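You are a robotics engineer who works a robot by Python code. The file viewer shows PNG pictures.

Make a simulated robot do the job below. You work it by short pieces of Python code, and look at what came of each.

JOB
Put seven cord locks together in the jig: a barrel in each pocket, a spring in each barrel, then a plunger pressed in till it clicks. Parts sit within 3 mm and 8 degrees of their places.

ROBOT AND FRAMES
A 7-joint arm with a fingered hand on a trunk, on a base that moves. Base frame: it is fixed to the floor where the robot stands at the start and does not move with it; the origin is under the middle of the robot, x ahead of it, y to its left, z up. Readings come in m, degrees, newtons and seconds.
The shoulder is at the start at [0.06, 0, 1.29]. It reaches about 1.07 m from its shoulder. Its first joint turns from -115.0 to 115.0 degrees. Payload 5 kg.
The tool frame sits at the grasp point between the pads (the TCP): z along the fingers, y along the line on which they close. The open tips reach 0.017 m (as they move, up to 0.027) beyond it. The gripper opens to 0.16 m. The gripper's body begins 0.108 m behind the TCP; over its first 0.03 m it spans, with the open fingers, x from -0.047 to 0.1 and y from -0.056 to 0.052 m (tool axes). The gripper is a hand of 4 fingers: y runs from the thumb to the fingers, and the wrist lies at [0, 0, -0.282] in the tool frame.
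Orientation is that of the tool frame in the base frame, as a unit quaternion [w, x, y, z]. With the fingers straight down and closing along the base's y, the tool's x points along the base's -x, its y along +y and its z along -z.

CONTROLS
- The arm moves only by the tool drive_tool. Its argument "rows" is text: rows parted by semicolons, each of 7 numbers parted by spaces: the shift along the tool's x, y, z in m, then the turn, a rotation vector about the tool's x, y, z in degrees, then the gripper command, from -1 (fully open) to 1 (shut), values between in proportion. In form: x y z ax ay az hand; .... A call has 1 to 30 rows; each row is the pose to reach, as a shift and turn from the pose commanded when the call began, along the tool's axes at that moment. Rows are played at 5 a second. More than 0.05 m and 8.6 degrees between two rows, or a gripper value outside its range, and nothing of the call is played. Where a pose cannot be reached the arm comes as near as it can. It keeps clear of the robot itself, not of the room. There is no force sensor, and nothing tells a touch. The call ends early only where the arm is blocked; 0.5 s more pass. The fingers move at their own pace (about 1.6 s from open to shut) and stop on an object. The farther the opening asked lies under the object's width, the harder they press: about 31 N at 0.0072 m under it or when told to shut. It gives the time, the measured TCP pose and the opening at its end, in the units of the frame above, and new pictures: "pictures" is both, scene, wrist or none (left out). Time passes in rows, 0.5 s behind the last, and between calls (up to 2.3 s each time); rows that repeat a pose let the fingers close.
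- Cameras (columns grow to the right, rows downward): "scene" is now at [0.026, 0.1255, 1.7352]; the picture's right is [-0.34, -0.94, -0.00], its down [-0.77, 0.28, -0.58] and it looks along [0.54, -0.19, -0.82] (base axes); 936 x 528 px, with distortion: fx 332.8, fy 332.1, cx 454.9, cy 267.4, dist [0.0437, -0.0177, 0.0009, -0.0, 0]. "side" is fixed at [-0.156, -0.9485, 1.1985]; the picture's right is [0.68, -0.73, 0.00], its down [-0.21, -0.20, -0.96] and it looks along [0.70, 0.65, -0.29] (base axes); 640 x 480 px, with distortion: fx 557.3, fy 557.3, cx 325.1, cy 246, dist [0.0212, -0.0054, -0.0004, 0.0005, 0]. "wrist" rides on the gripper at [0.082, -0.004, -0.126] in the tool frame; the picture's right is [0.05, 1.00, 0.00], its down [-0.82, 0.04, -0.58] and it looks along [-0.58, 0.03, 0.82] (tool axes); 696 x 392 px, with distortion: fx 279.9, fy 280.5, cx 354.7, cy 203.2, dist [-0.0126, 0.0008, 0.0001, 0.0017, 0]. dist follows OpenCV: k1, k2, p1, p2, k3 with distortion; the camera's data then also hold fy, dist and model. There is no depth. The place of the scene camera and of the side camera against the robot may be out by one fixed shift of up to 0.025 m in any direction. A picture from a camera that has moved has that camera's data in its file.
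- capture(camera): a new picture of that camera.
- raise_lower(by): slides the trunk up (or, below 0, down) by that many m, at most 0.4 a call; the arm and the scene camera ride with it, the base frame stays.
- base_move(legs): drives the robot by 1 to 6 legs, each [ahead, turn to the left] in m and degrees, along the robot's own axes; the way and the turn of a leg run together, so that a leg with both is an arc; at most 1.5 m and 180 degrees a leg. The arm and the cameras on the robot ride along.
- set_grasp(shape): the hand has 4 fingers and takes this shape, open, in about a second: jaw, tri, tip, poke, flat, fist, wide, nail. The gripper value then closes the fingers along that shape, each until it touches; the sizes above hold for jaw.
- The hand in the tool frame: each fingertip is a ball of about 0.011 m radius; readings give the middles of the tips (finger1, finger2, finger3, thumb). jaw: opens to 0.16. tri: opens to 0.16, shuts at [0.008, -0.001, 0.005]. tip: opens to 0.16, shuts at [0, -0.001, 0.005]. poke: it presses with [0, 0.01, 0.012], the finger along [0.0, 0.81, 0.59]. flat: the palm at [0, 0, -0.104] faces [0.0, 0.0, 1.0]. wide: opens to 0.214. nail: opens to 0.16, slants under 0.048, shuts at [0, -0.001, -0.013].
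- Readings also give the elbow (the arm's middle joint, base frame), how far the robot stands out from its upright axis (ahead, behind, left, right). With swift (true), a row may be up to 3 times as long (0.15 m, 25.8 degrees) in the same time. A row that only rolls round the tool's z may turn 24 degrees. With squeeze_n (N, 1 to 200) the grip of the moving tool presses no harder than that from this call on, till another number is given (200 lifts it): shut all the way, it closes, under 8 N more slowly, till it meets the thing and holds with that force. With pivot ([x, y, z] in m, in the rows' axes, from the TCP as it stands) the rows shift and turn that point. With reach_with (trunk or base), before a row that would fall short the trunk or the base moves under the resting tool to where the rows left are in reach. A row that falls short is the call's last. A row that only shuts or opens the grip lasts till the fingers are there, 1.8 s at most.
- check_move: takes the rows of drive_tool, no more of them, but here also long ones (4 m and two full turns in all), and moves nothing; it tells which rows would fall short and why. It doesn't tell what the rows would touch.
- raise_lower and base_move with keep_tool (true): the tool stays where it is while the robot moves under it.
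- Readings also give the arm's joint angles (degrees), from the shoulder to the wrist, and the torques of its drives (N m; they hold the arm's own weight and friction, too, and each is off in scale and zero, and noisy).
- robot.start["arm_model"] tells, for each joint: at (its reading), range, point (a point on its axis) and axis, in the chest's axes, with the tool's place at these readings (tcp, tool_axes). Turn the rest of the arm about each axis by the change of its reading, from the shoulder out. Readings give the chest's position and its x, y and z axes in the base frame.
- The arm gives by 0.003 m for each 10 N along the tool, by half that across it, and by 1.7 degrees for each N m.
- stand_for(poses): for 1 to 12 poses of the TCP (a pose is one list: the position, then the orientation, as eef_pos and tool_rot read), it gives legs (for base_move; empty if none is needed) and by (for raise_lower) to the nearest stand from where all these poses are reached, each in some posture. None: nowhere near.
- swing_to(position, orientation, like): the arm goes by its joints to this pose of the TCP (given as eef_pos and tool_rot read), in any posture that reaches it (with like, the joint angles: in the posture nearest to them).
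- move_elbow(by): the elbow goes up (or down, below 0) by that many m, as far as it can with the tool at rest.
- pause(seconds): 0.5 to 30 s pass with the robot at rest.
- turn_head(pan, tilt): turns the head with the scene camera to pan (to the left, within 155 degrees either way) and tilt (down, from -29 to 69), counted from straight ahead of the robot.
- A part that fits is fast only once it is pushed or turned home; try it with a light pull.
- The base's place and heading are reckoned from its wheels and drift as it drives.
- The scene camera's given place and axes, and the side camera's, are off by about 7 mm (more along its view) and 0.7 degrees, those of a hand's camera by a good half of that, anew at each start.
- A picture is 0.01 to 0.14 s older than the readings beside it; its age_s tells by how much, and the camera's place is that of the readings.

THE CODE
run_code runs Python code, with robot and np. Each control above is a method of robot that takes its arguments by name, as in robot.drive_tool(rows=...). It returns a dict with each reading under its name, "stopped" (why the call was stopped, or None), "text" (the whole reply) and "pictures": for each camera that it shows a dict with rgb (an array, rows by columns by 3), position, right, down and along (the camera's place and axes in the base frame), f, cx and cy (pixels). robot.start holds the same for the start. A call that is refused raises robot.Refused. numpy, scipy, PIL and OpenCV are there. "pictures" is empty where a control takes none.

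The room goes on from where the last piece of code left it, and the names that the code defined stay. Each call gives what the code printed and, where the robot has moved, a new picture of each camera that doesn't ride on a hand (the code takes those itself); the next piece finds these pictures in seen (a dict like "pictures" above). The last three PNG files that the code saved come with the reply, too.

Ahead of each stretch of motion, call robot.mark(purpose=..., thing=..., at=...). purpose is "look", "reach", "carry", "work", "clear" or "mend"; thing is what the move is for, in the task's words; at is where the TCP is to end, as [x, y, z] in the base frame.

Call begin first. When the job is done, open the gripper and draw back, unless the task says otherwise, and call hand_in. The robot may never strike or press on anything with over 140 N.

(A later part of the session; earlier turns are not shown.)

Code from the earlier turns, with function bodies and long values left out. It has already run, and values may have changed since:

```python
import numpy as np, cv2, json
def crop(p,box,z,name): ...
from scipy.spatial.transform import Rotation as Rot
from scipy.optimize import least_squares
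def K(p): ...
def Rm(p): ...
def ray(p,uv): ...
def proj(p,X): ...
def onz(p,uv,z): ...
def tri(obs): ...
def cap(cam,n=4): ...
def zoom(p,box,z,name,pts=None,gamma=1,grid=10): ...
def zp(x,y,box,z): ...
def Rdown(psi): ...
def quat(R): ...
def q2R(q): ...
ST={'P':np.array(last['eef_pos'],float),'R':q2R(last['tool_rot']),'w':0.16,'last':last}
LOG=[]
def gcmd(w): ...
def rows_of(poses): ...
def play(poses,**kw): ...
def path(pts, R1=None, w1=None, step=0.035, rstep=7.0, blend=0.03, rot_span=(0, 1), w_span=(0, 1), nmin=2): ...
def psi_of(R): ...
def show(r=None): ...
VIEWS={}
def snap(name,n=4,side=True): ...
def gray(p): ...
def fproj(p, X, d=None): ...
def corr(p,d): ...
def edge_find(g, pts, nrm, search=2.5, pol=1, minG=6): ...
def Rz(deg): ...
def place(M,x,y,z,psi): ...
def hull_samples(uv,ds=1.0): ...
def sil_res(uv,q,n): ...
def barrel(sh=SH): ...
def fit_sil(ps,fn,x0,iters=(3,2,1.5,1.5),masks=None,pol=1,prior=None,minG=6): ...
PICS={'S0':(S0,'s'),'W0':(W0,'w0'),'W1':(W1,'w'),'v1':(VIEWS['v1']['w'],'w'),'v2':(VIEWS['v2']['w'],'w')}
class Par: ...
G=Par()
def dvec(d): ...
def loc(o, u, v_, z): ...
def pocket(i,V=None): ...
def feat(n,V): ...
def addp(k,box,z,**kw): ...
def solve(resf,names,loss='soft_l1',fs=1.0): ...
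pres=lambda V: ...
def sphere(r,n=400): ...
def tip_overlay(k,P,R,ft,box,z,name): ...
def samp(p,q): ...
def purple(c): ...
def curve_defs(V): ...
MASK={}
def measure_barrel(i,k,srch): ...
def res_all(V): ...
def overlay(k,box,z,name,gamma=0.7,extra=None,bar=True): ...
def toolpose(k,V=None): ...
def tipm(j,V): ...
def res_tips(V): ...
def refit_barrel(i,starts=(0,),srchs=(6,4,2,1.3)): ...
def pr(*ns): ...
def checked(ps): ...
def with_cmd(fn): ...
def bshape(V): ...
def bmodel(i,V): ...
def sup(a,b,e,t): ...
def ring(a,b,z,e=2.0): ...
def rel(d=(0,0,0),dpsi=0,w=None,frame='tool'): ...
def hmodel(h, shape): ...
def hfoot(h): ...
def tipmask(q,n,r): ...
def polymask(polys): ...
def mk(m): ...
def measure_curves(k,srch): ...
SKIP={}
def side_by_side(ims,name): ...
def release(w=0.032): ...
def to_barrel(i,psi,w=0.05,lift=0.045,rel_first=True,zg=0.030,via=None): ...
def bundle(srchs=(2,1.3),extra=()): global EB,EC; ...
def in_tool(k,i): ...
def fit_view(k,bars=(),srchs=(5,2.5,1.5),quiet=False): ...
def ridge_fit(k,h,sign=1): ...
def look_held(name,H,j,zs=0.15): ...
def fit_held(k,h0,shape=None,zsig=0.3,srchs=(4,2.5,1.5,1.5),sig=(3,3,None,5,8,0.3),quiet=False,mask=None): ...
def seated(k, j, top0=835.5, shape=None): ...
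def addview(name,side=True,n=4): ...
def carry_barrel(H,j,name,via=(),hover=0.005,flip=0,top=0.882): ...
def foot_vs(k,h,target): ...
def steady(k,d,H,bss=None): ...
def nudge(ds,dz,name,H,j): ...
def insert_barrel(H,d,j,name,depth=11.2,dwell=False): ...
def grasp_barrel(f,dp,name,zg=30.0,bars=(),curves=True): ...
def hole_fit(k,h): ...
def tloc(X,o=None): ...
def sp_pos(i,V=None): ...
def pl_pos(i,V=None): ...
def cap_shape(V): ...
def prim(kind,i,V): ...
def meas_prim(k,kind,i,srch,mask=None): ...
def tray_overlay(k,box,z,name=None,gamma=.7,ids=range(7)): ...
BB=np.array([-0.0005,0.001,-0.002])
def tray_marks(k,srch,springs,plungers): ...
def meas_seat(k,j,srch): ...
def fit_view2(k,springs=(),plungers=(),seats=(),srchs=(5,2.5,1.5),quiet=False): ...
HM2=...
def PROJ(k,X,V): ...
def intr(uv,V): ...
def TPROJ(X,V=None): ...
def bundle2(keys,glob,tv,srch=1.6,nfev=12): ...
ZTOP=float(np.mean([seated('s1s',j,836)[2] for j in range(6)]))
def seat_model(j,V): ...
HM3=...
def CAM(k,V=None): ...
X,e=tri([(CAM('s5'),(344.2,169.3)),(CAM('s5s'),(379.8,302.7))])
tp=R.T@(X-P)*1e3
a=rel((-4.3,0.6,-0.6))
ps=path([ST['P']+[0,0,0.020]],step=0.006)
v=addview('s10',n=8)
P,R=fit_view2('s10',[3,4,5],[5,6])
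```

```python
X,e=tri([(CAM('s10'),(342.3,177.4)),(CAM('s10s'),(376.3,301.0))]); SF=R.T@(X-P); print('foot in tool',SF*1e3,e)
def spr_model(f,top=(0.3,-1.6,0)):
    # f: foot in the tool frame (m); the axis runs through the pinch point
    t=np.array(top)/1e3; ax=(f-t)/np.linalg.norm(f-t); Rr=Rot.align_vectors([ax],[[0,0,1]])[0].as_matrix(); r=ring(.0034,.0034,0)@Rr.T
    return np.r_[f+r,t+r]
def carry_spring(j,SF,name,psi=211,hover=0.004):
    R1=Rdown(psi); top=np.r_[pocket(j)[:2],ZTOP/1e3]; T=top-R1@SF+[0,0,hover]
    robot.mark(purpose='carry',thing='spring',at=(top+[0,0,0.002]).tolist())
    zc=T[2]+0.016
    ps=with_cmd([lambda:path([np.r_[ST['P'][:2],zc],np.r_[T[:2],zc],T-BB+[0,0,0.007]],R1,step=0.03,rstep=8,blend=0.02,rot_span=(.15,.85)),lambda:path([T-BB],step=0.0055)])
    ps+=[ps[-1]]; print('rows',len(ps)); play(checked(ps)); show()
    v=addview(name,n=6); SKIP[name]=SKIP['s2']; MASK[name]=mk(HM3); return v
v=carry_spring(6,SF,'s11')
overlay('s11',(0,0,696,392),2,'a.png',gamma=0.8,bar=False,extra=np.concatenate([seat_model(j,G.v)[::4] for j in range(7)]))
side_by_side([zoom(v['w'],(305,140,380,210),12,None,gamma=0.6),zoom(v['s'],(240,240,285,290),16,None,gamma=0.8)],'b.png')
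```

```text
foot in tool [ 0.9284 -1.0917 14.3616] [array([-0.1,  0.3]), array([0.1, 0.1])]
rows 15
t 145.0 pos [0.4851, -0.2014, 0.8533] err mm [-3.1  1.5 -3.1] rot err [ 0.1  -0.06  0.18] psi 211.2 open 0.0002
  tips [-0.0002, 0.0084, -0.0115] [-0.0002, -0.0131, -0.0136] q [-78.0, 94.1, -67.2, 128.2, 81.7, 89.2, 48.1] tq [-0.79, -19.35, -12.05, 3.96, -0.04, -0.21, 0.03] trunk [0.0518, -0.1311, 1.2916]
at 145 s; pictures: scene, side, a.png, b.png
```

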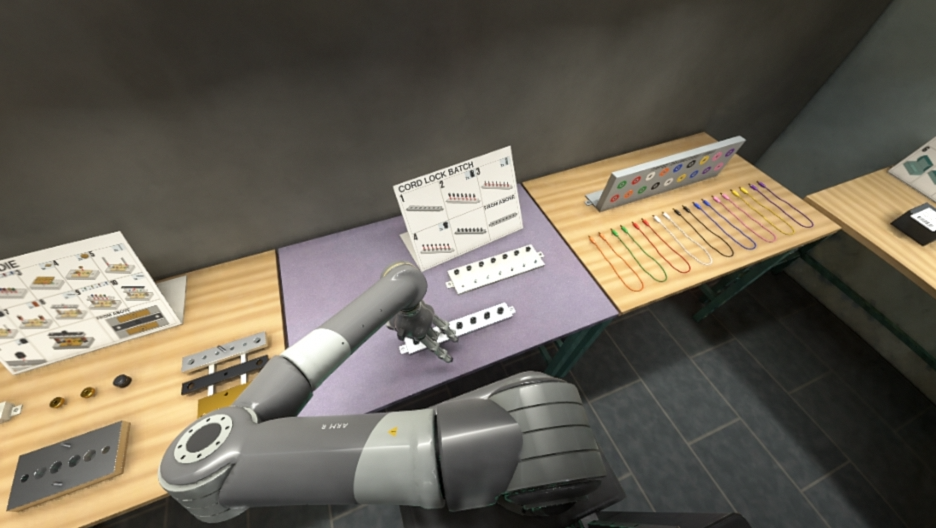

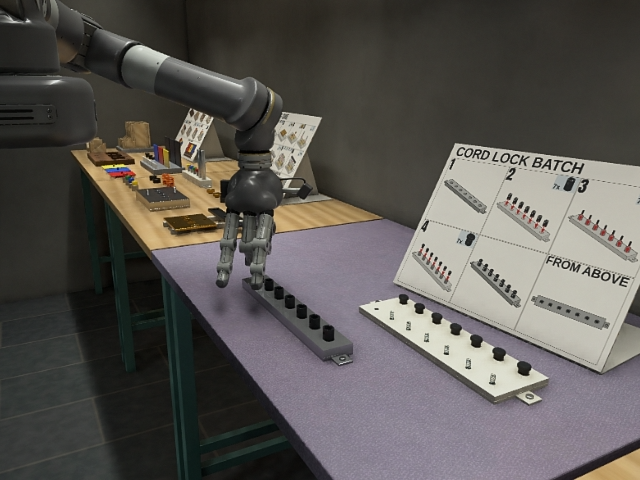

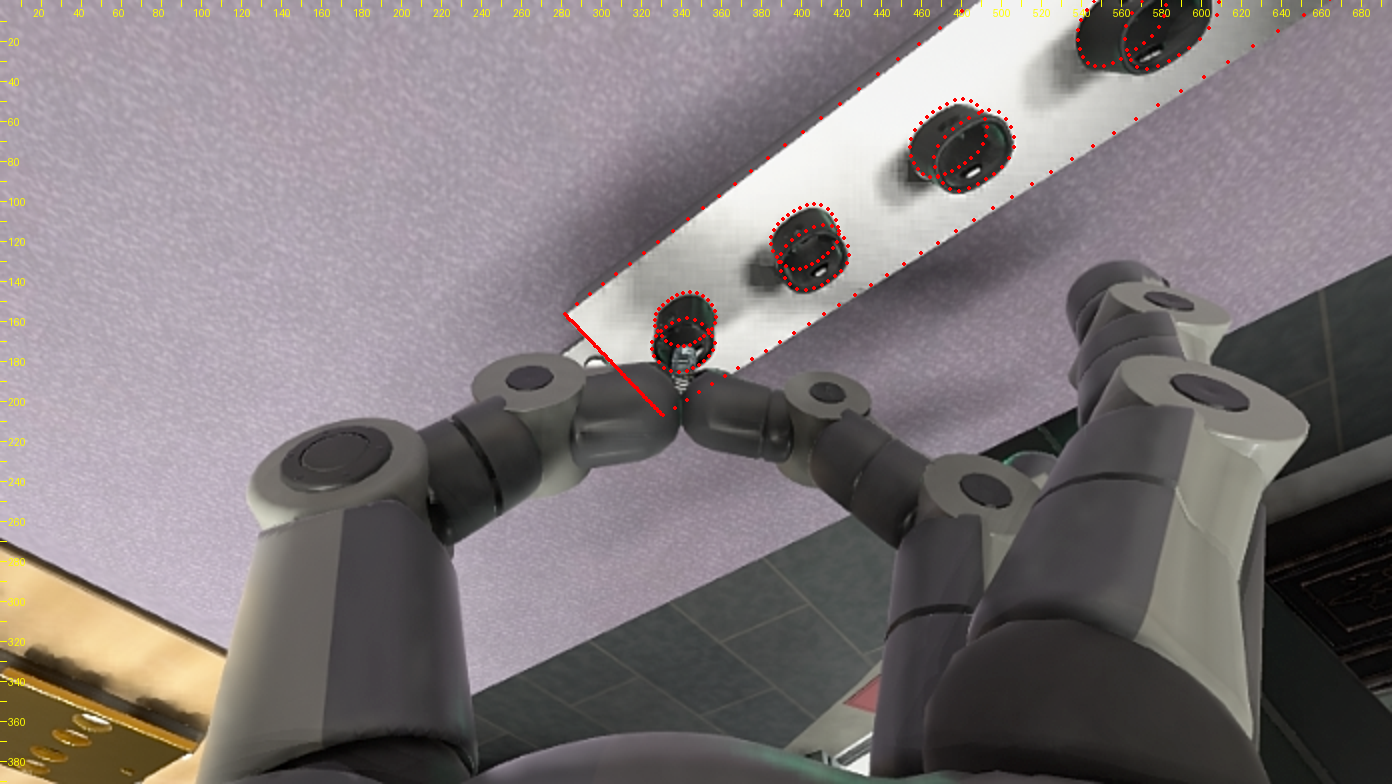

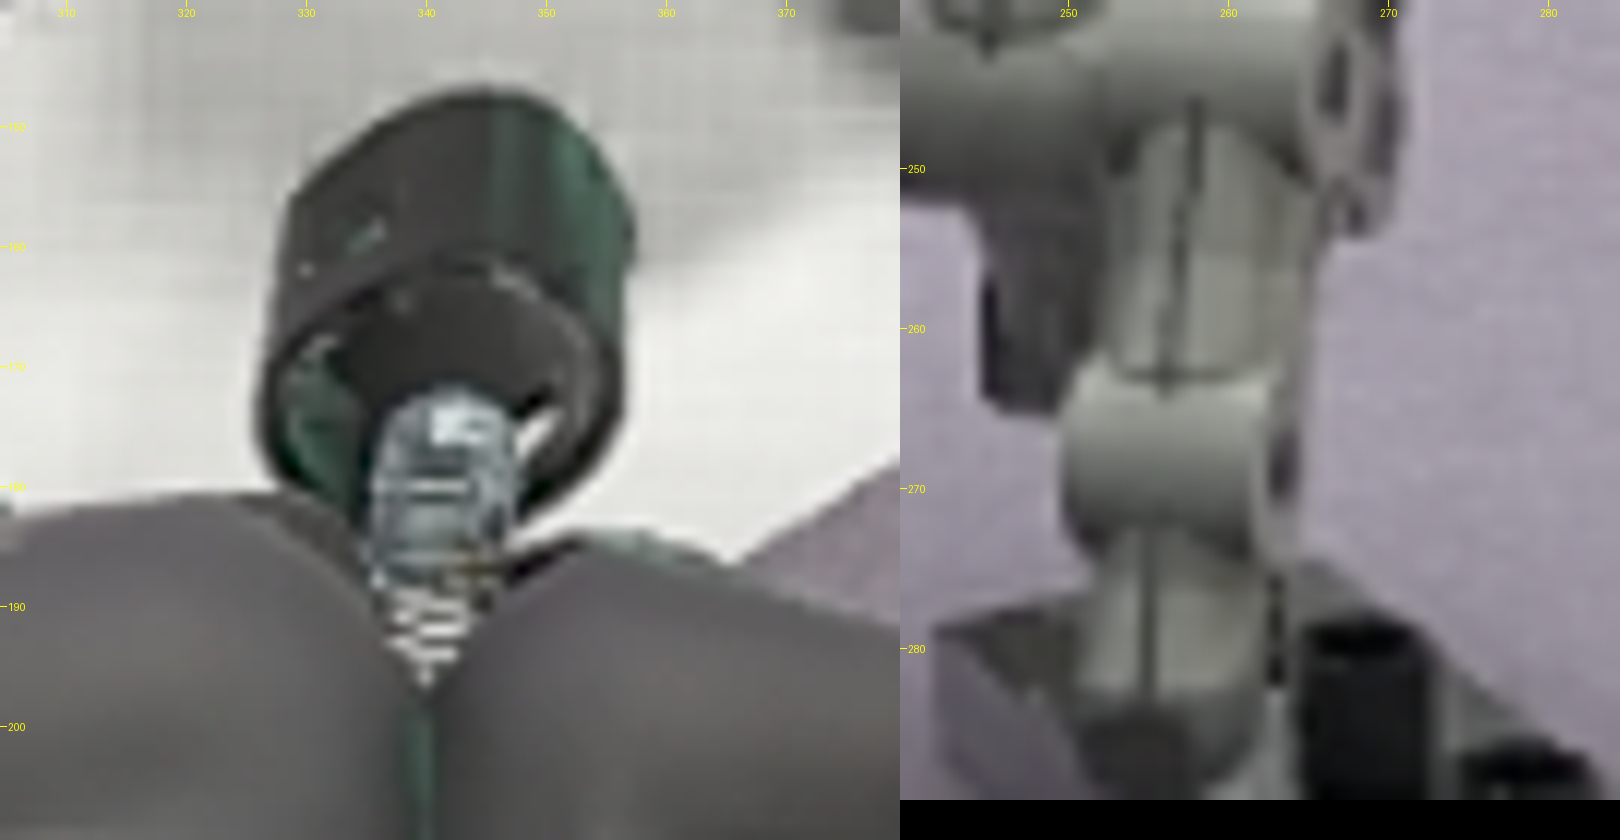

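```python
def seat_top(j): return np.r_[pocket(j)[:2],ZTOP/1e3]
def fit_seat(k,j):
    # offset of barrel j in its pocket, from its rim in this picture
    G.add('sb%d'%j,[0,0],0.5)
    for srch in(2,1.3):
        _,_,q,n=meas_seat(k,j,srch)
        if len(q)<8: return
        solve(lambda V:(sil_res(PROJ(k,seat_model(j,V),V),q,n)-0.2)/0.5,['sb%d'%j])
    return G.v['sb%d'%j]
def seat_c(j): return seat_model(j,G.v).mean(0)
def spring_off(name,j,SF):
    P,R=fit_view2(name,seats=range(7),quiet=True); o=fit_seat(name,j); d=R.T@(P+R@SF-seat_c(j))*1e3
    print(name,'tool',(P*1e3).round(2),'bias',((P-VIEWS[name]['cmdP'])*1e3).round(2),'seat offset',o,'FOOT-RIM',d.round(2),'nails over rim %.2f'%(P[2]*1e3-0.5-ZTOP)); return d,P
d,P=spring_off('s11',6,SF)
dz=P[2]*1e3-0.5-ZTOP-0.6
a=rel((-d[0],-d[1],2.0)); b=rel((-d[0]+0.2,-d[1]+0.2,dz))
play(with_cmd([lambda:[a],lambda:path([b[0]],step=0.005)])); show()
v=addview('s12',n=6); SKIP['s12']=SKIP['s2']; MASK['s12']=mk(HM3); d,P=spring_off('s12',6,SF)
zoom(v['w'],(305,150,380,220),12,'b.png',gamma=0.6,pts=PROJ('s12',seat_model(6,G.v)[::4],G.v))
```

```text
s11 tool [ 486.59 -201.83  853.89] bias [-1.65  1.08 -2.48] seat offset None FOOT-RIM [-0.65  0.91 -3.52] nails over rim 17.38
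t 146.3 pos [0.4885, -0.2022, 0.8371] err mm [-0.8  1.1 -2.5] rot err [-0.   -0.    0.18] psi 211.2 open 0.0002
  tips [-0.0002, 0.0084, -0.0115] [-0.0002, -0.0131, -0.0136] q [-77.6, 95.7, -65.6, 126.6, 83.8, 88.4, 48.9] tq [-1.26, -19.9, -12.29, 4.66, -0.09, -0.14, -0.04] trunk [0.0519, -0.1311, 1.2916]
s12 tool [ 488.82 -202.08  837.11] bias [-0.47  1.19 -2.49] seat offset None FOOT-RIM [ 0.7  -0.84 13.27] nails over rim 0.60
at 146 s; pictures: scene, side, b.png
```

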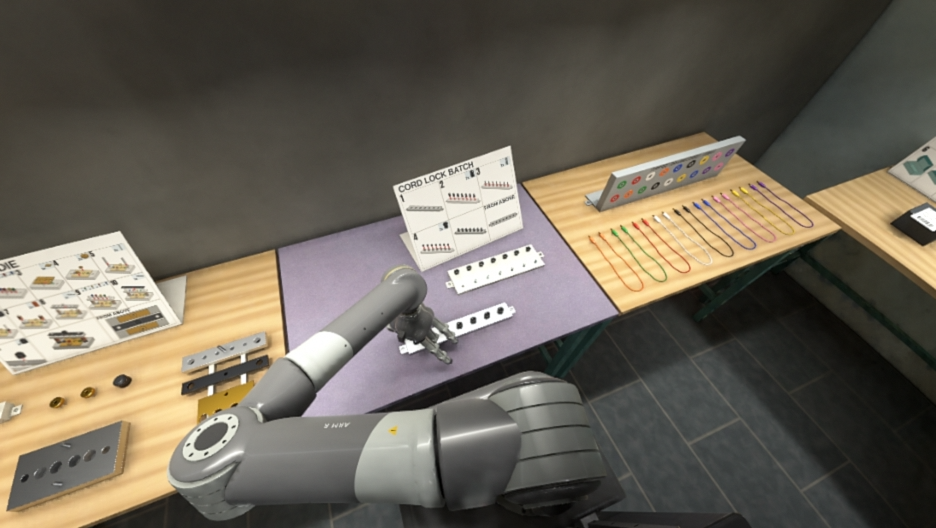

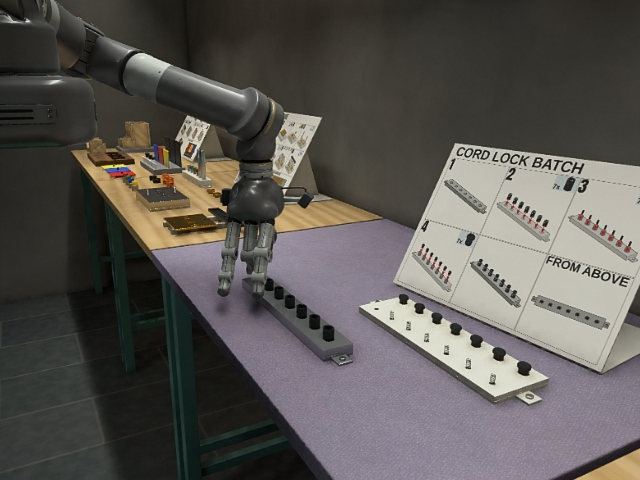

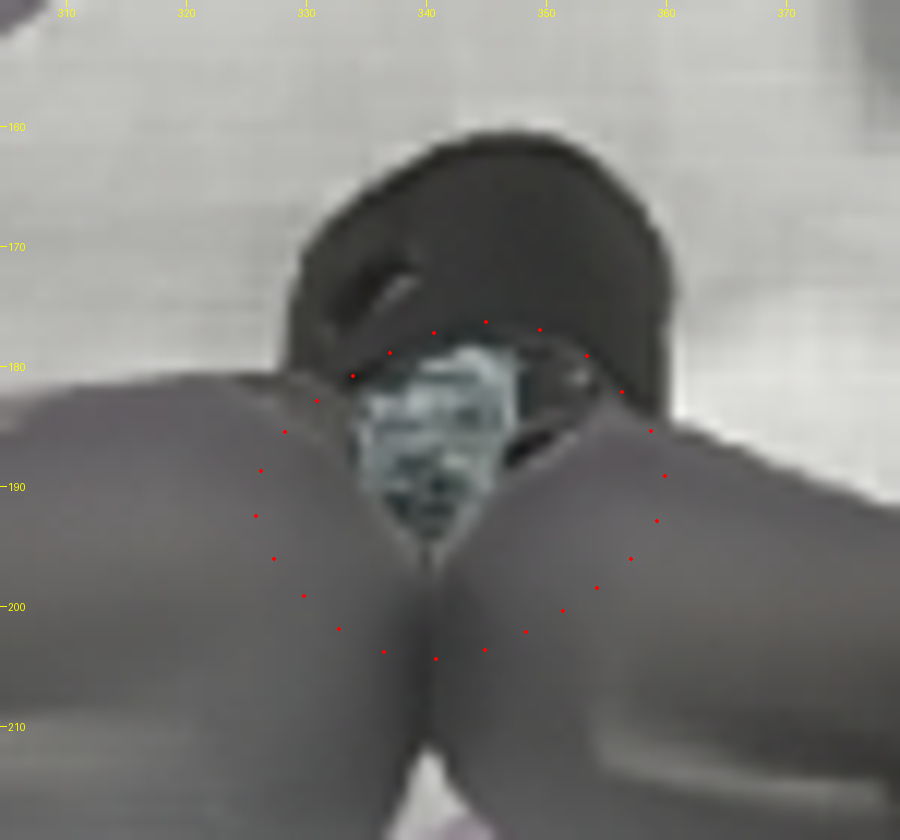

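```python
def drop_spring(j,name,rise=0.016):
    robot.mark(purpose='clear',thing='spring',at=(ST['P']+[0,0,rise]).tolist())
    play(with_cmd([lambda:release(0.016),lambda:path([ST['P']+[0,0,rise]],step=0.01)])); show()
    v=addview(name,n=8); SKIP[name]=SKIP['s2']; MASK[name]=mk(HM2); P,R=fit_view2(name,seats=[i for i in range(7) if i!=j],quiet=True)
    c=PROJ(name,seat_c(j),G.v)[0]; box=(c[0]-24,c[1]-30,c[0]+24,c[1]+20)
    side_by_side([zoom(v['w'],box,14,None,gamma=0.6),zoom(v['w'],box,14,None,gamma=0.6,pts=PROJ(name,np.r_[seat_model(j,G.v)[::4],seat_c(j)+ring(.0034,.0034,-0.009)[::8]],G.v))],'b.png')
drop_spring(6,'s13')
```

```text
t 148.2 pos [0.4878, -0.2019, 0.8522] err mm [-1.5  1.4 -3.4] rot err [-0.06 -0.1   0.18] psi 211.2 open 0.0152
  tips [0.0, 0.0177, -0.0108] [-0.0003, -0.0211, -0.0136] q [-78.1, 93.9, -67.6, 128.1, 81.1, 89.3, 48.4] tq [-0.76, -19.14, -11.7, 3.26, -0.24, -0.1, 0.08] trunk [0.0527, -0.1301, 1.2876]
at 148 s; pictures: scene, side, b.png
```

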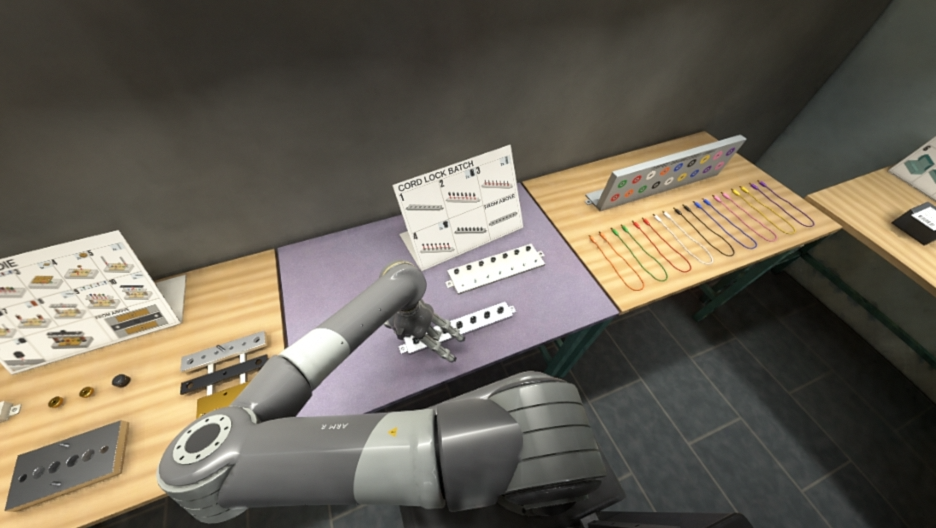

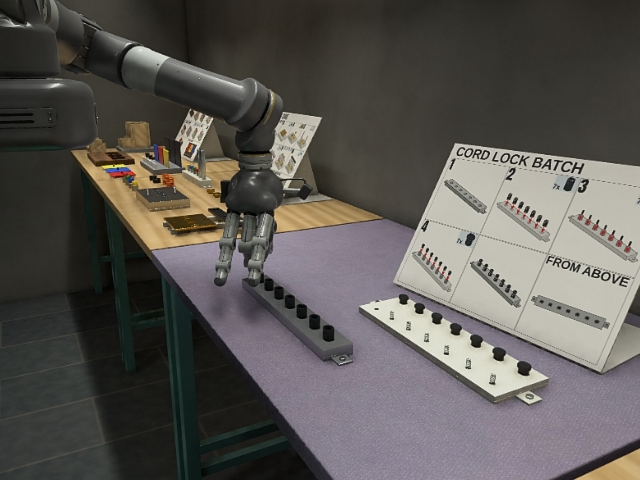

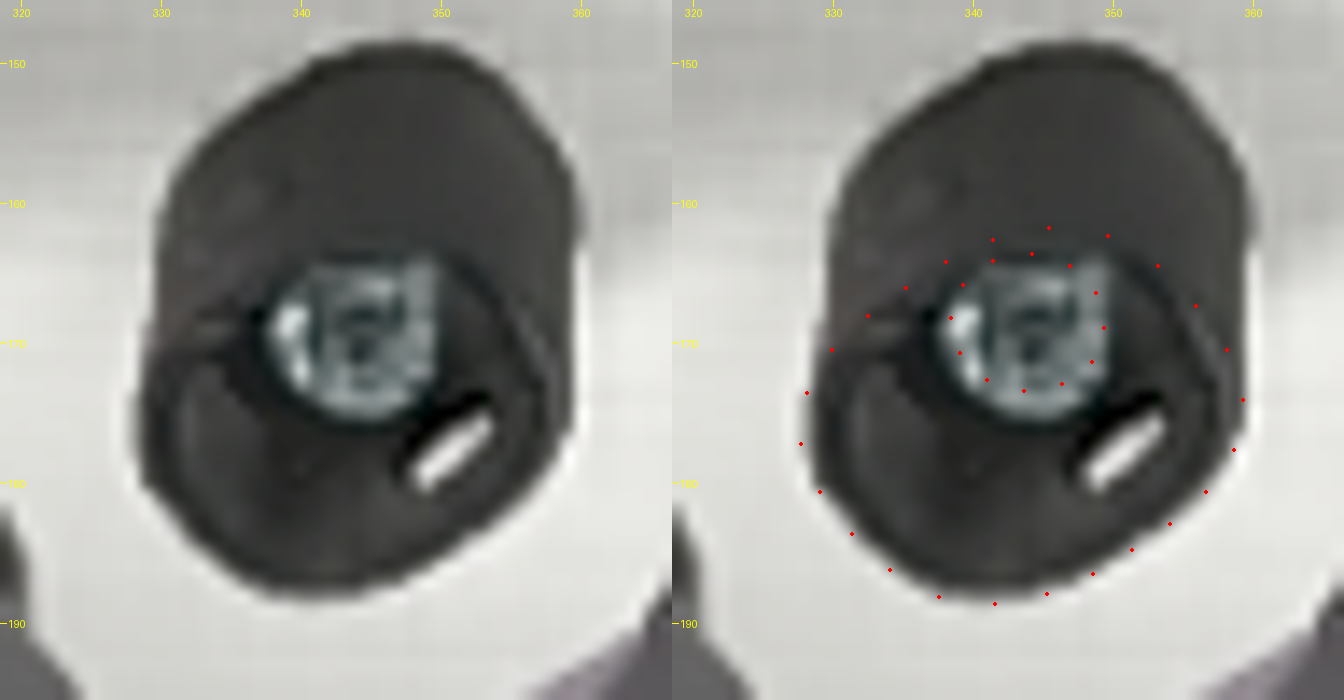

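```python
import inspect
from PIL import Image
Image.fromarray(np.uint8(VIEWS['s13']['w']['rgb'])).resize((1392,784),Image.LANCZOS).save('a.png')
Image.fromarray(np.uint8(VIEWS['s13']['s']['rgb'])).resize((1280,960),Image.LANCZOS).save('b.png')
Image.fromarray(np.uint8(VIEWS['s9']['w']['rgb'])).resize((1392,784),Image.LANCZOS).save('c.png')
for k in ['s%d'%i for i in range(1,14)]:
    P,R=toolpose(k); v=VIEWS[k]
    print(k,(P*1e3).round(1),'psi %.1f'%psi_of(R),'bias',((P-v['cmdP'])*1e3).round(1),'sp6 in tool',(R.T@(sp_pos(6)-P)*1e3).round(1), list(v.keys()))
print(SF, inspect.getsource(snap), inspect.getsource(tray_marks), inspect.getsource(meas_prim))
```

```text
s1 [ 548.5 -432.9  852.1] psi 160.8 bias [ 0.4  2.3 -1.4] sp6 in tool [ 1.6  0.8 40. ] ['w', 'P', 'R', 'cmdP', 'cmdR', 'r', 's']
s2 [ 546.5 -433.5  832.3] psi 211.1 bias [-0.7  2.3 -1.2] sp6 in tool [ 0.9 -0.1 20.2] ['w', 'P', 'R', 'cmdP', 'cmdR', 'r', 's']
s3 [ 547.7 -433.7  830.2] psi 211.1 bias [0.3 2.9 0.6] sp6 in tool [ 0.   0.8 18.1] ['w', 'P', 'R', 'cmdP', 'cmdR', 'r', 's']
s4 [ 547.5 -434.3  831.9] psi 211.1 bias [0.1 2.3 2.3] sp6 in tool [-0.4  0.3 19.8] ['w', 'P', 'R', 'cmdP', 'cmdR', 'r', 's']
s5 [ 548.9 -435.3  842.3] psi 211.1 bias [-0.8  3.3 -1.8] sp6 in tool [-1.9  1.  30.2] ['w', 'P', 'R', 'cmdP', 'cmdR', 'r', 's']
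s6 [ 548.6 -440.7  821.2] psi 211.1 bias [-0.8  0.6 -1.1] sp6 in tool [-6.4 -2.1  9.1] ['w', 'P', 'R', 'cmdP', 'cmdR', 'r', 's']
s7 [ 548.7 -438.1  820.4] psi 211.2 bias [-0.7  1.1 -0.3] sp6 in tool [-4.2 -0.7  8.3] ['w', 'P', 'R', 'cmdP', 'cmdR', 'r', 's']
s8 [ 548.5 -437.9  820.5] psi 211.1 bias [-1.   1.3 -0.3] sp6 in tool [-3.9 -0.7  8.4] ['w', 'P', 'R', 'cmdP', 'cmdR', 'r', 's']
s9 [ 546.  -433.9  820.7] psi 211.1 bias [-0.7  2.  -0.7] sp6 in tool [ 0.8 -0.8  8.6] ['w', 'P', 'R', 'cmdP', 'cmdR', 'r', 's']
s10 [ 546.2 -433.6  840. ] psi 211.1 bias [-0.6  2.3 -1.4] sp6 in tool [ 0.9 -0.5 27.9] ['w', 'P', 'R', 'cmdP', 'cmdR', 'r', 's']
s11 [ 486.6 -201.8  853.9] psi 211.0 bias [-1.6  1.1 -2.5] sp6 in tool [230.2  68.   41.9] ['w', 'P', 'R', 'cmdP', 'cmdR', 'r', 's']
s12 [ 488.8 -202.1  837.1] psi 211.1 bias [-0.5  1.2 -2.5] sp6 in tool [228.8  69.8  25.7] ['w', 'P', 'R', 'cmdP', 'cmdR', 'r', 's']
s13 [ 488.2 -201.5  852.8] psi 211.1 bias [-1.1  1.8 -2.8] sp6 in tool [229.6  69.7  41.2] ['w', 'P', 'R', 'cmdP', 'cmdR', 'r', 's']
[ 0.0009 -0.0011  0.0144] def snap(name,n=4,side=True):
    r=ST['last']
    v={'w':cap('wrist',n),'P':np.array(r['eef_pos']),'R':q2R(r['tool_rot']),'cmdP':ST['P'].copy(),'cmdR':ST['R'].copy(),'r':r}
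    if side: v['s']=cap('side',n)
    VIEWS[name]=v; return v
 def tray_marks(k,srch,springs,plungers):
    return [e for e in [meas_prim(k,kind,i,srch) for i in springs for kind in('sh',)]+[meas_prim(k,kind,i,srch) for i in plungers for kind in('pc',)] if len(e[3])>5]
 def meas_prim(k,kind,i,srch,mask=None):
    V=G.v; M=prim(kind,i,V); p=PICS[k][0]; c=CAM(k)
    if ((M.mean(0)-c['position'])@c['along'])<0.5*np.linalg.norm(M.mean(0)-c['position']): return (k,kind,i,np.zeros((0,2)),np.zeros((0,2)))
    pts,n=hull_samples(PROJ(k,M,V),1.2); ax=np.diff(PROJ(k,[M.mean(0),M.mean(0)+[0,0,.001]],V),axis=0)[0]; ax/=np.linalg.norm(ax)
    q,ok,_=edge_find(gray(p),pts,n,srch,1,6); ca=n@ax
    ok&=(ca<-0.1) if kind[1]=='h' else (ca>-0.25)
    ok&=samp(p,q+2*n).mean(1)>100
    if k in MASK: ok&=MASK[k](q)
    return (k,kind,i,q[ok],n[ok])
at 148 s; pictures: a.png, b.png, c.png
```

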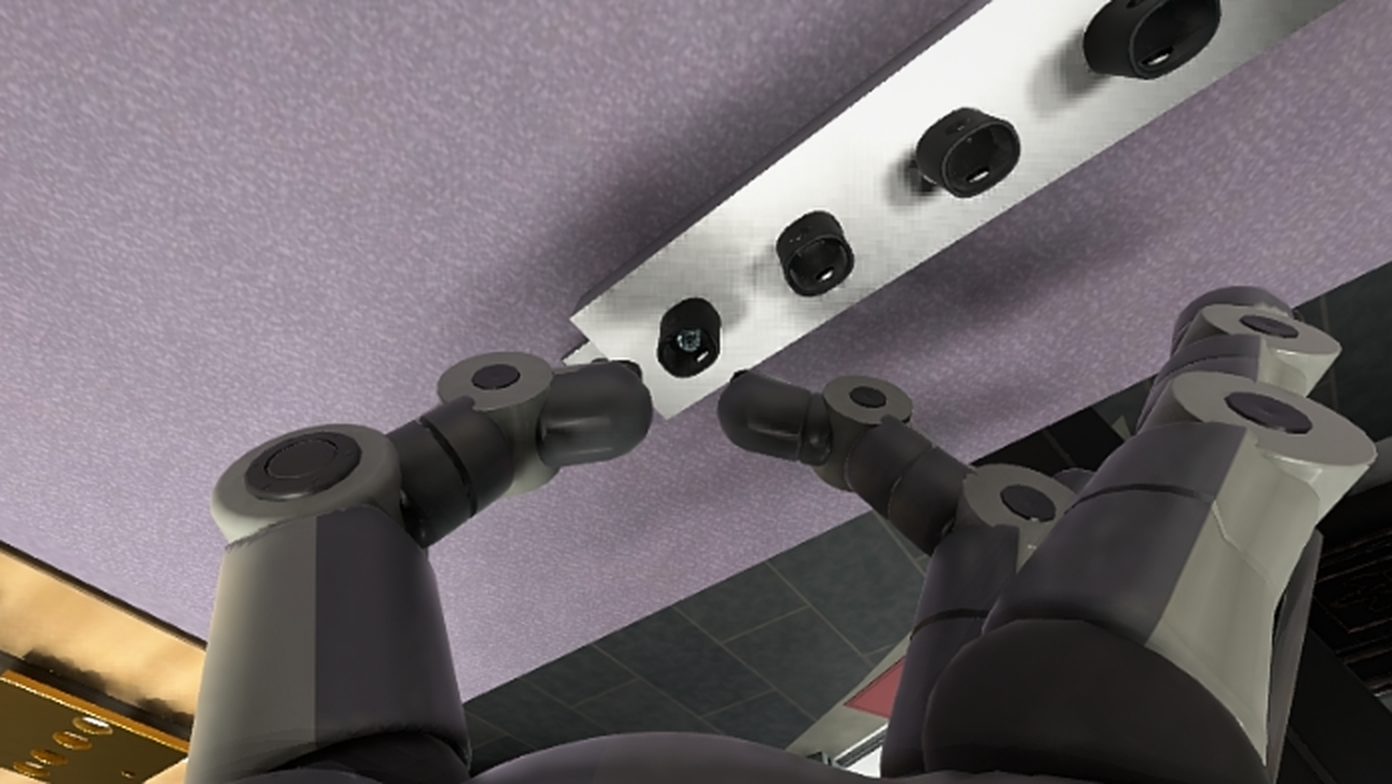

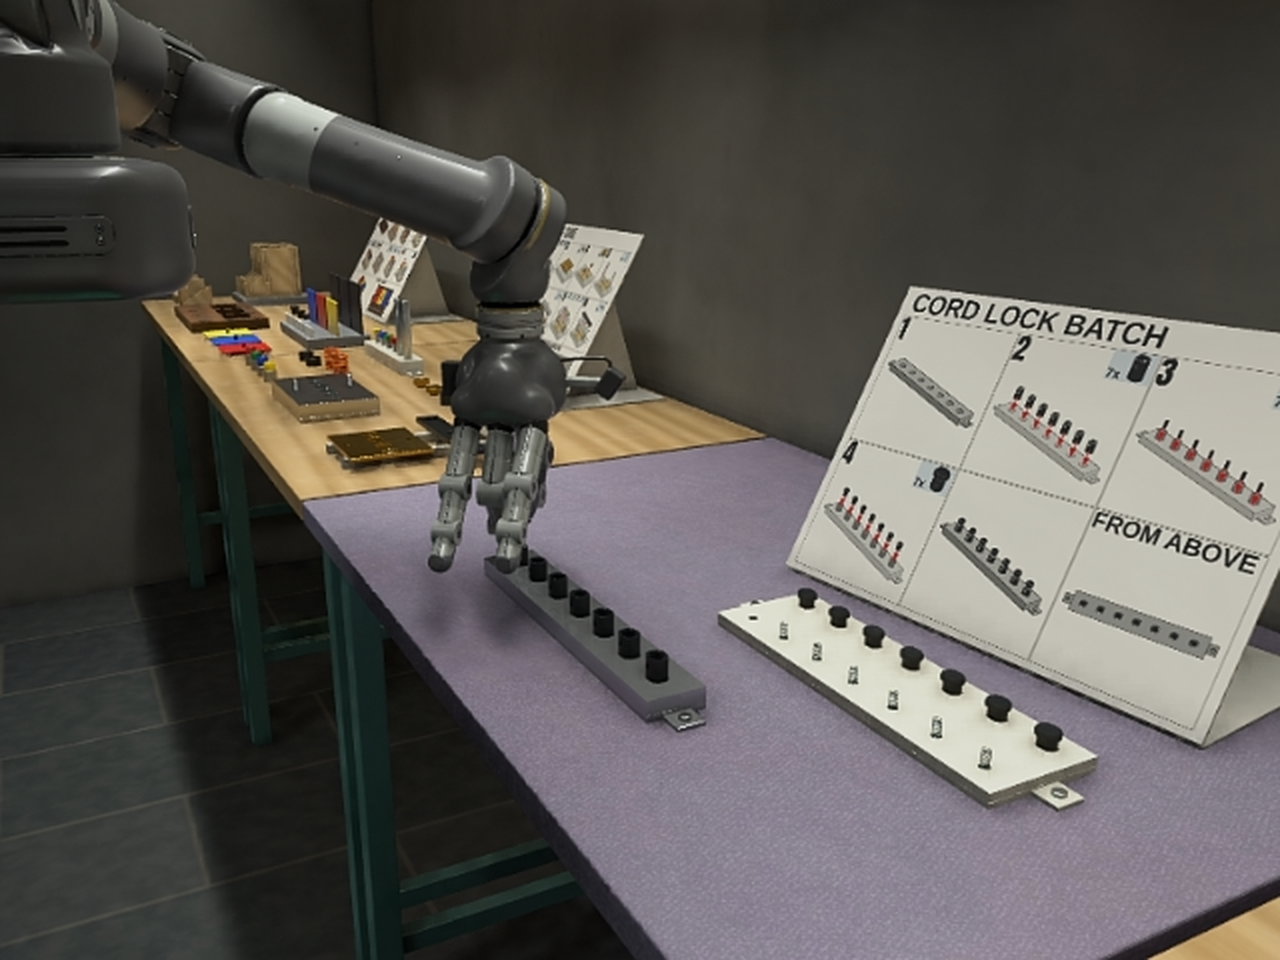

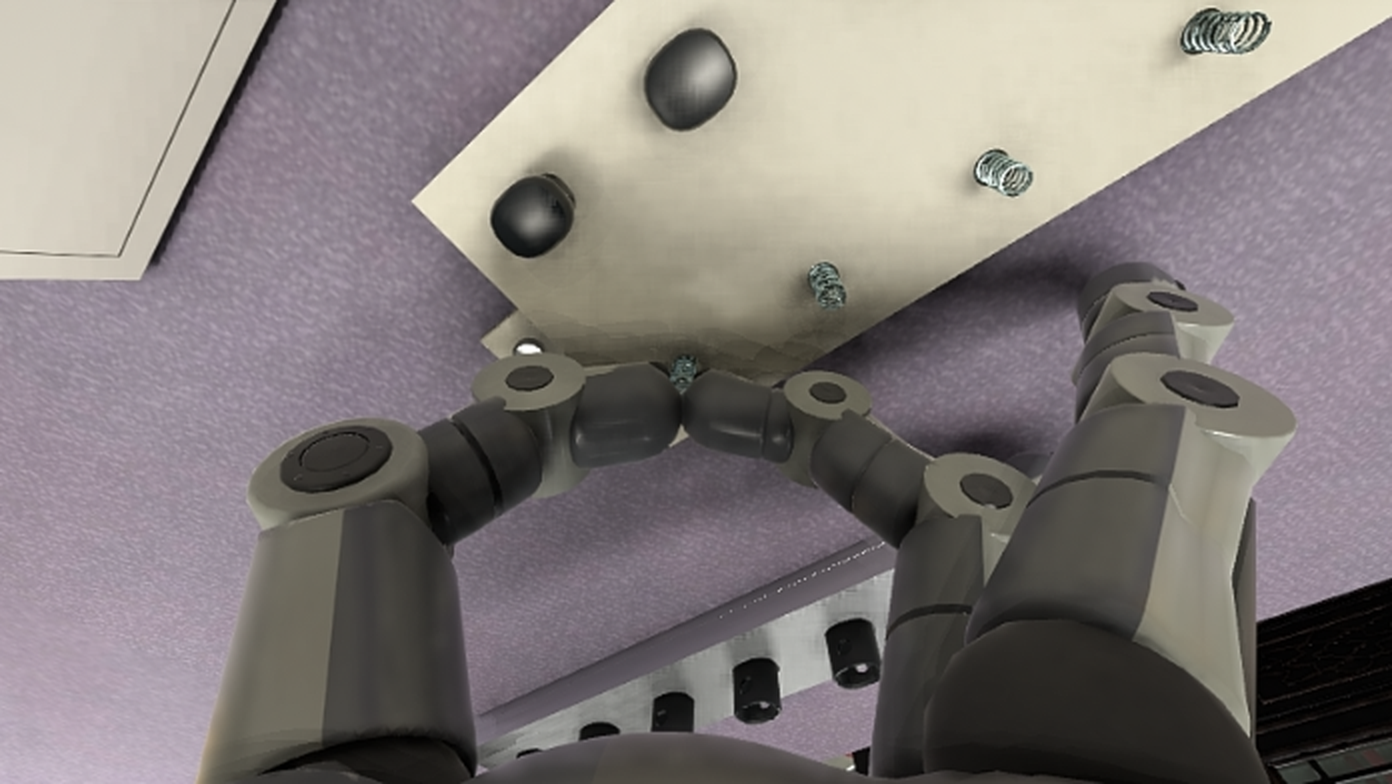

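```python
BT=np.array([-0.0007,0.0020,-0.0011])
def go_spring(i,name,psi=211,h=0.0090):
    R1=Rdown(psi); T=sp_pos(i)-R1@np.array([0,-0.0014,0])+[0,0,h]; C=T-BT
    robot.mark(purpose='reach',thing='spring',at=T.tolist())
    zc=max(ST['P'][2],0.855)
    ps=with_cmd([lambda:path([np.r_[C[:2],zc],C+[0,0,0.012]],R1,0.016,step=0.035,rstep=8,blend=0.02),lambda:path([C],step=0.006)])
    ps+=[ps[-1]]; print('rows',len(ps)); play(checked(ps)); show()
    return look_spring(i,name)
def look_spring(i,name,mask=None,n=6):
    v=addview(name,n=n); SKIP[name]=SKIP['s2']; MASK[name]=mk(HM2 if mask is None else mask)
    P,R=fit_view2(name,springs=[k for k in range(i)],plungers=range(7))
    d=R.T@(sp_pos(i)-P)*1e3; print('hole in tool',d.round(2))
    c=PROJ(name,sp_pos(i)+[0,0,0.006],G.v)[0]; box=(c[0]-40,c[1]-28,c[0]+40,c[1]+28)
    side_by_side([zoom(v['w'],box,9,None,gamma=0.7),zoom(v['w'],box,9,None,gamma=0.7,pts=PROJ(name,np.r_[prim('sh',i,G.v)[::4],prim('st',i,G.v)[:96][::4]],G.v))],'a.png')
    Image.fromarray(np.uint8(v['w']['rgb'])).resize((1392,784),Image.LANCZOS).save('c.png')
    return d
d=go_spring(5,'t1')
```

```text
rows 16
t 151.6 pos [0.5315, -0.4782, 0.8211] err mm [-0.2  1.  -1.1] rot err [-0.   -0.    0.18] psi 211.2 open 0.0152
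  tips [0.0, 0.0177, -0.0108] [-0.0003, -0.0211, -0.0136] q [-34.6, 100.5, -73.5, 99.2, 76.7, 90.2, 33.3] tq [-1.13, -25.74, -13.77, 3.17, -0.09, -0.16, 0.01] trunk [0.0519, -0.1317, 1.2899]
t1 tool [ 532.1 -477.4  821.1] +- [0.09 0.06 0.03] bias [ 0.41  1.83 -1.09] [-0.05 -0.06  0.13] rms 0.38 [('Jbd', 51), ('Jca', 12), ('Tbd', 37), ('Tdc', 15), ('Tca', 70)] [('sh2', 28), ('sh3', 24), ('sh4', 17), ('pc4', 72), ('pc5', 68), ('pc6', 61)] []
hole in tool [-0.72 -0.53  9.01]
at 152 s; pictures: scene, side, a.png, c.png
```

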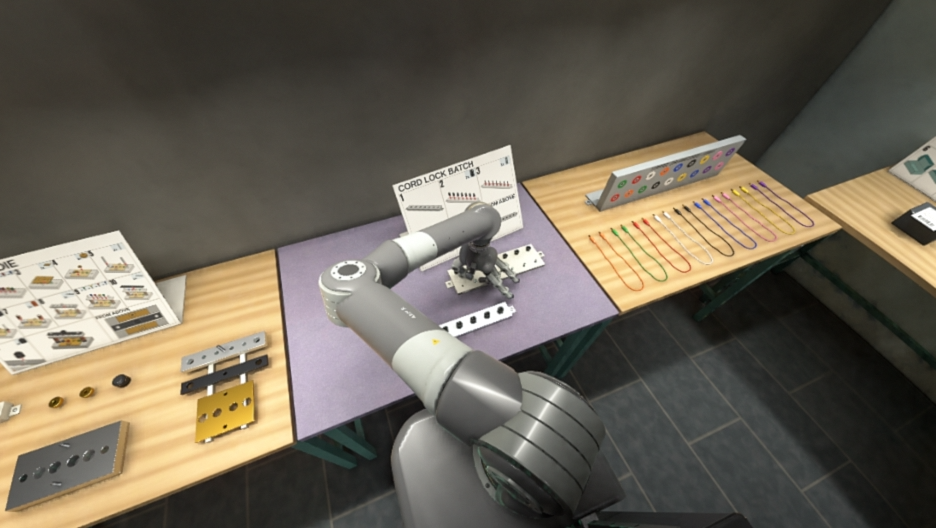

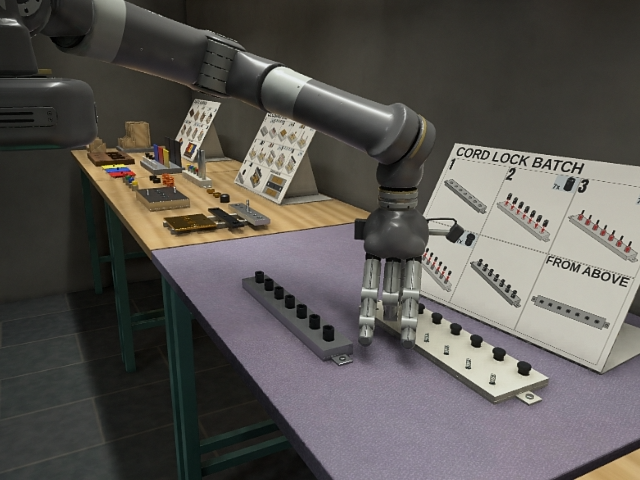

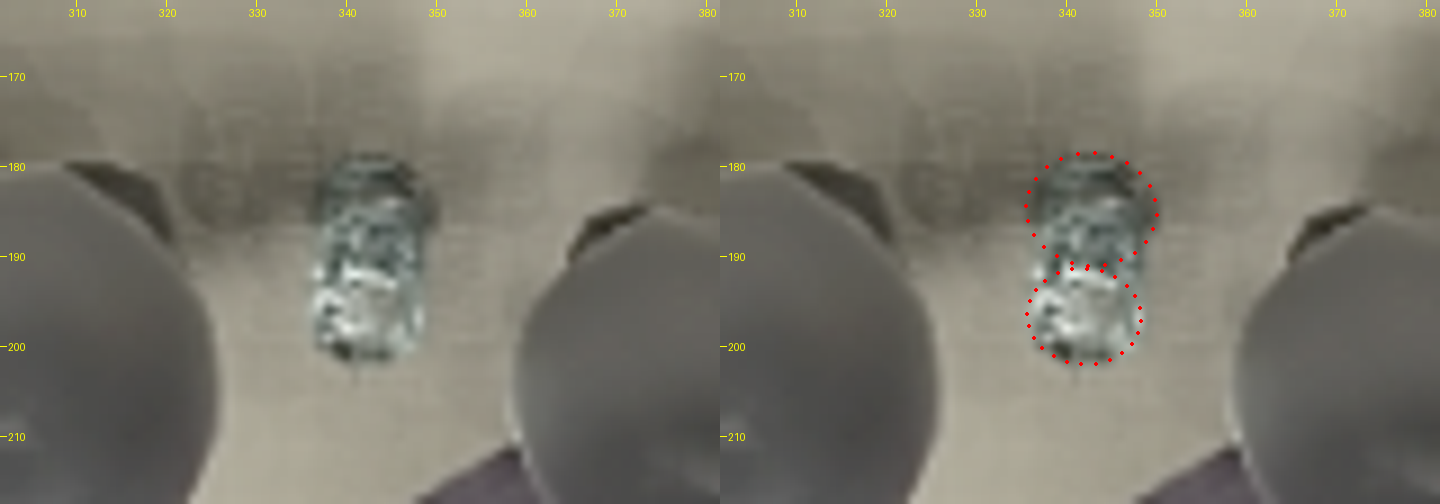

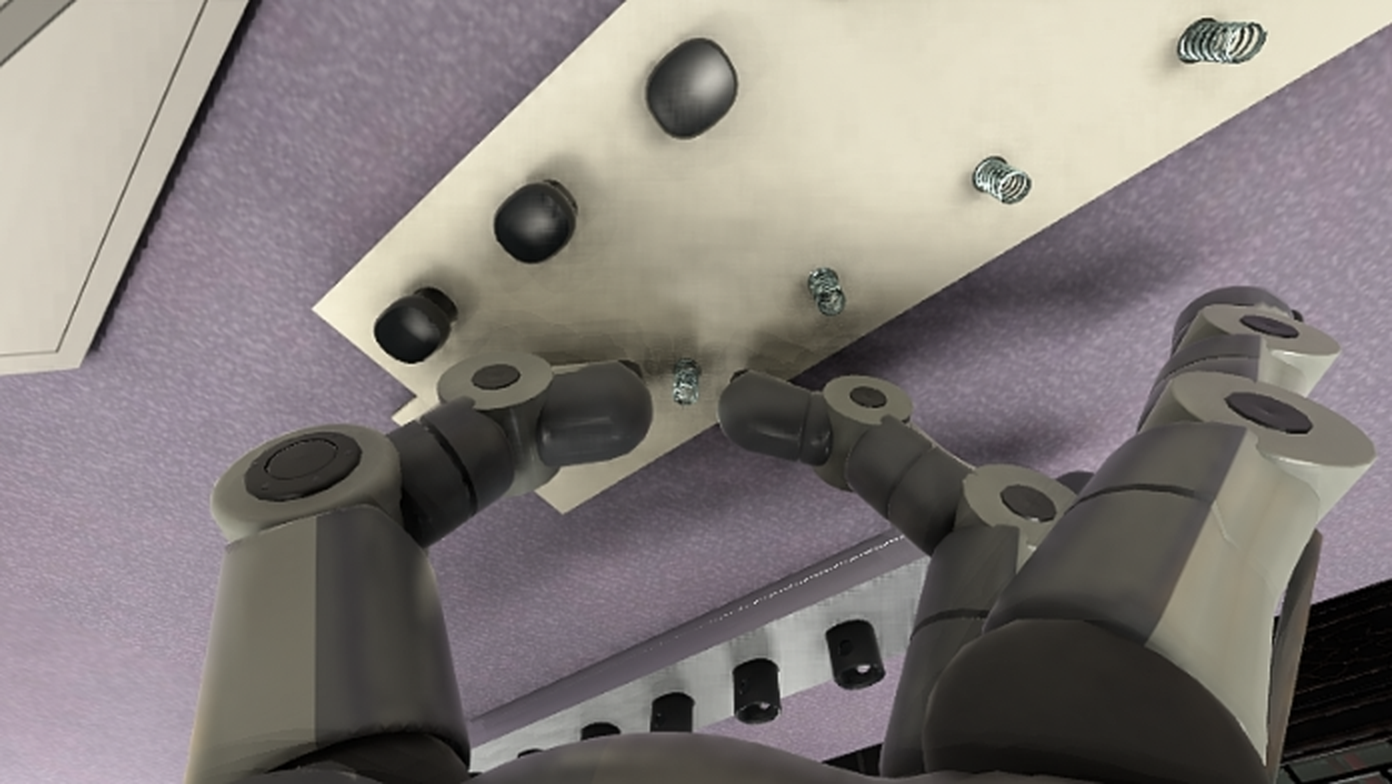

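```python
for P,R,w,r in LOG[-11:]:
    print(r['clock'],(P*1e3).round(1),w,r['opening'],'tipdist %.1f'%((r['fingertips'][1][1]-r['fingertips'][3][1])*1e3),r['fingertips'][1],r['fingertips'][3])
v=VIEWS['s10']; c=TPROJ(SF)[0]; box=(c[0]-40,c[1]-22,c[0]+40,c[1]+34)
side_by_side([zoom(v['w'],box,9,None,gamma=0.7),zoom(v['w'],box,9,None,gamma=0.7,pts=TPROJ(np.r_[SF+ring(.0034,.0034,0)[::4],SF+ring(.0034,.0034,-0.018)[::4]]))],'a.png')
```

```text
135.1 [ 549.7 -438.6  844.1] 0.0 0.0001 tipdist 19.2 [0.0, 0.007, -0.0114] [-0.0005, -0.0122, -0.0135]
136.2 [ 549.7 -438.6  844.1] 0.017 0.0165 tipdist 40.5 [0.0, 0.0192, -0.0123] [-0.0001, -0.0213, -0.0134]
137.7 [ 549.4 -441.3  822.3] 0.017 0.0169 tipdist 40.5 [0.0, 0.0192, -0.0123] [-0.0001, -0.0213, -0.0134]
138.2 [ 549.5 -439.2  820.8] 0.017 0.0169 tipdist 40.5 [0.0, 0.0192, -0.0123] [-0.0001, -0.0213, -0.0134]
139.5 [ 549.5 -439.2  820.8] 0.0 0.0002 tipdist 23.6 [-0.0007, 0.0091, -0.0119] [0.0003, -0.0145, -0.0142]
140.6 [ 546.7 -435.8  821.4] 0.0 0.0002 tipdist 21.5 [-0.0002, 0.0084, -0.0115] [-0.0002, -0.0131, -0.0136]
141.9 [ 546.7 -435.8  841.4] 0.0 0.0002 tipdist 21.5 [-0.0002, 0.0084, -0.0115] [-0.0002, -0.0131, -0.0136]
145.0 [ 488.2 -202.9  856.4] 0.0 0.0002 tipdist 21.5 [-0.0002, 0.0084, -0.0115] [-0.0002, -0.0131, -0.0136]
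146.3 [ 489.3 -203.3  839.6] 0.0 0.0002 tipdist 21.5 [-0.0002, 0.0084, -0.0115] [-0.0002, -0.0131, -0.0136]
148.2 [ 489.3 -203.3  855.6] 0.016 0.0152 tipdist 38.8 [0.0, 0.0177, -0.0108] [-0.0003, -0.0211, -0.0136]
151.6 [ 531.7 -479.2  822.2] 0.016 0.0152 tipdist 38.8 [0.0, 0.0177, -0.0108] [-0.0003, -0.0211, -0.0136]
at 152 s; pictures: a.png
```

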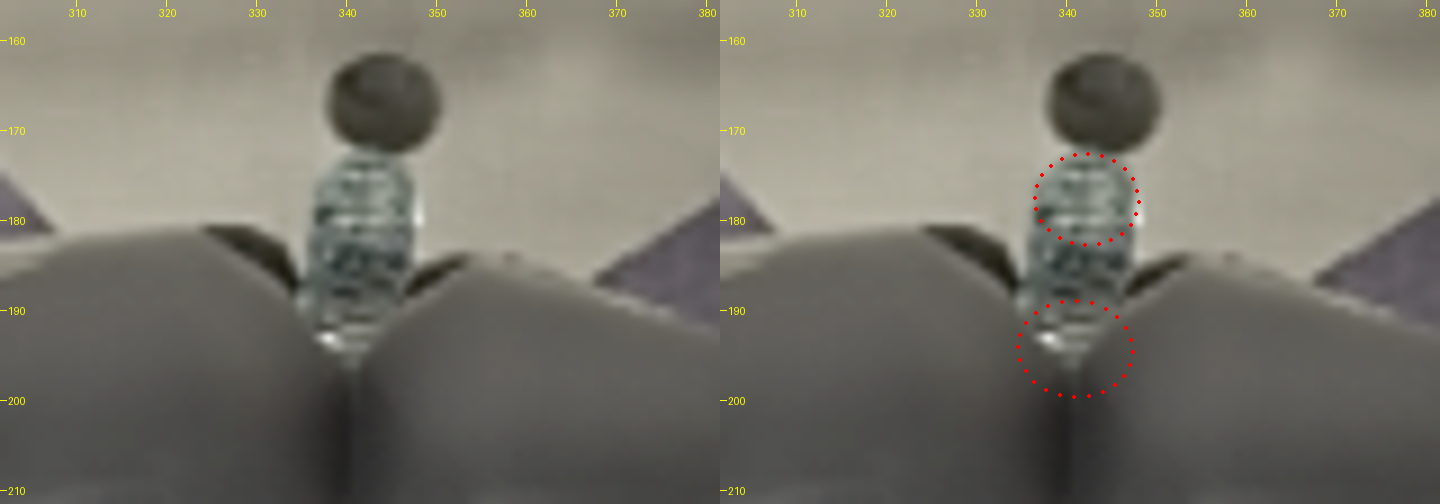

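```python
def tipd(r=None):
    r=r or ST['last']; return (r['fingertips'][1][1]-r['fingertips'][3][1])*1e3
def spring_foot(name,z0):
    # foot of the held spring in the tool frame, from the outline of its lower end (depth known from the pick height)
    p=PICS[name][0]; x=np.array([0.,-1.2,0,0])
    def M(x):
        F=np.array([x[0],x[1],z0])/1e3; Tp=np.array([x[2],-1.5+x[3],0])/1e3
        return np.r_[F+ring(.0034,.0034,0),Tp+ring(.0034,.0034,0)]
    g=gray(p)
    for srch in(3,2,1.5):
        pts,n=hull_samples(TPROJ(M(x)),0.7); q,ok,_=edge_find(g,pts,n,srch,1,4); ok&=(q[:,1]<184)&(n[:,1]<0.3)
        o=least_squares(lambda x:np.r_[(sil_res(TPROJ(M(x)),q[ok],n[ok]))/.5,x[2]/1.0,x[3]/0.5,(x[0]-x[2])/1.5],x,loss='soft_l1'); x=o.x
    F=np.array([x[0],x[1],z0])/1e3
    c=TPROJ(F)[0]; box=(302,156,382,212)
    side_by_side([zoom(p,box,9,None,gamma=0.7),zoom(p,box,9,None,gamma=0.7,pts=np.r_[TPROJ(M(x)[::6]),q[ok][::1000]])],'a.png')
    print('foot',(F*1e3).round(2),'top',x[2:].round(2),'n',ok.sum()); return F
def take_spring(i,name,d):
    robot.mark(purpose='reach',thing='spring',at=ST['P'].tolist())
    play(release(0.0),squeeze_n=4); print('tipdist %.1f'%tipd(),ST['last']['fingertips'][1],ST['last']['fingertips'][3])
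    if not 20.3<tipd()<25: print('odd grip'); look_spring(i,name,HM3); return None
    robot.mark(purpose='carry',thing='spring',at=(ST['P']+[0,0,0.02]).tolist())
    play(path([ST['P']+[0,0,0.02]],step=0.007)); show(); print('tipdist %.1f'%tipd())
    v=addview(name,n=8); SKIP[name]=SKIP['s2']; MASK[name]=mk(HM3)
    Image.fromarray(np.uint8(v['w']['rgb'])).resize((1392,784),Image.LANCZOS).save('c.png')
    return spring_foot(name,d[2]+5.8)
print(spring_foot('s10',14.4))
SF=take_spring(5,'t2',d)
```

```text
foot [ 0.57 -1.15 14.4 ] top [0.34 0.04] n 35
[ 0.0006 -0.0012  0.0144]
tipdist 21.3 [0.0003, 0.0075, -0.0108] [0.0, -0.0138, -0.0134]
t 154.4 pos [0.5298, -0.4787, 0.8411] err mm [-1.9  0.5 -1.1] rot err [-0.06 -0.1   0.18] psi 211.2 open 0.0001
  tips [0.0003, 0.0075, -0.0108] [0.0, -0.0138, -0.0134] q [-34.8, 98.2, -74.3, 100.7, 74.5, 90.9, 32.5] tq [-0.56, -25.18, -13.31, 2.15, -0.22, -0.06, 0.11] trunk [0.0519, -0.1318, 1.2899]
tipdist 21.3
foot [-0.58 -0.78 14.81] top [-0.25  0.21] n 38
at 154 s; pictures: scene, side, c.png, a.png
```

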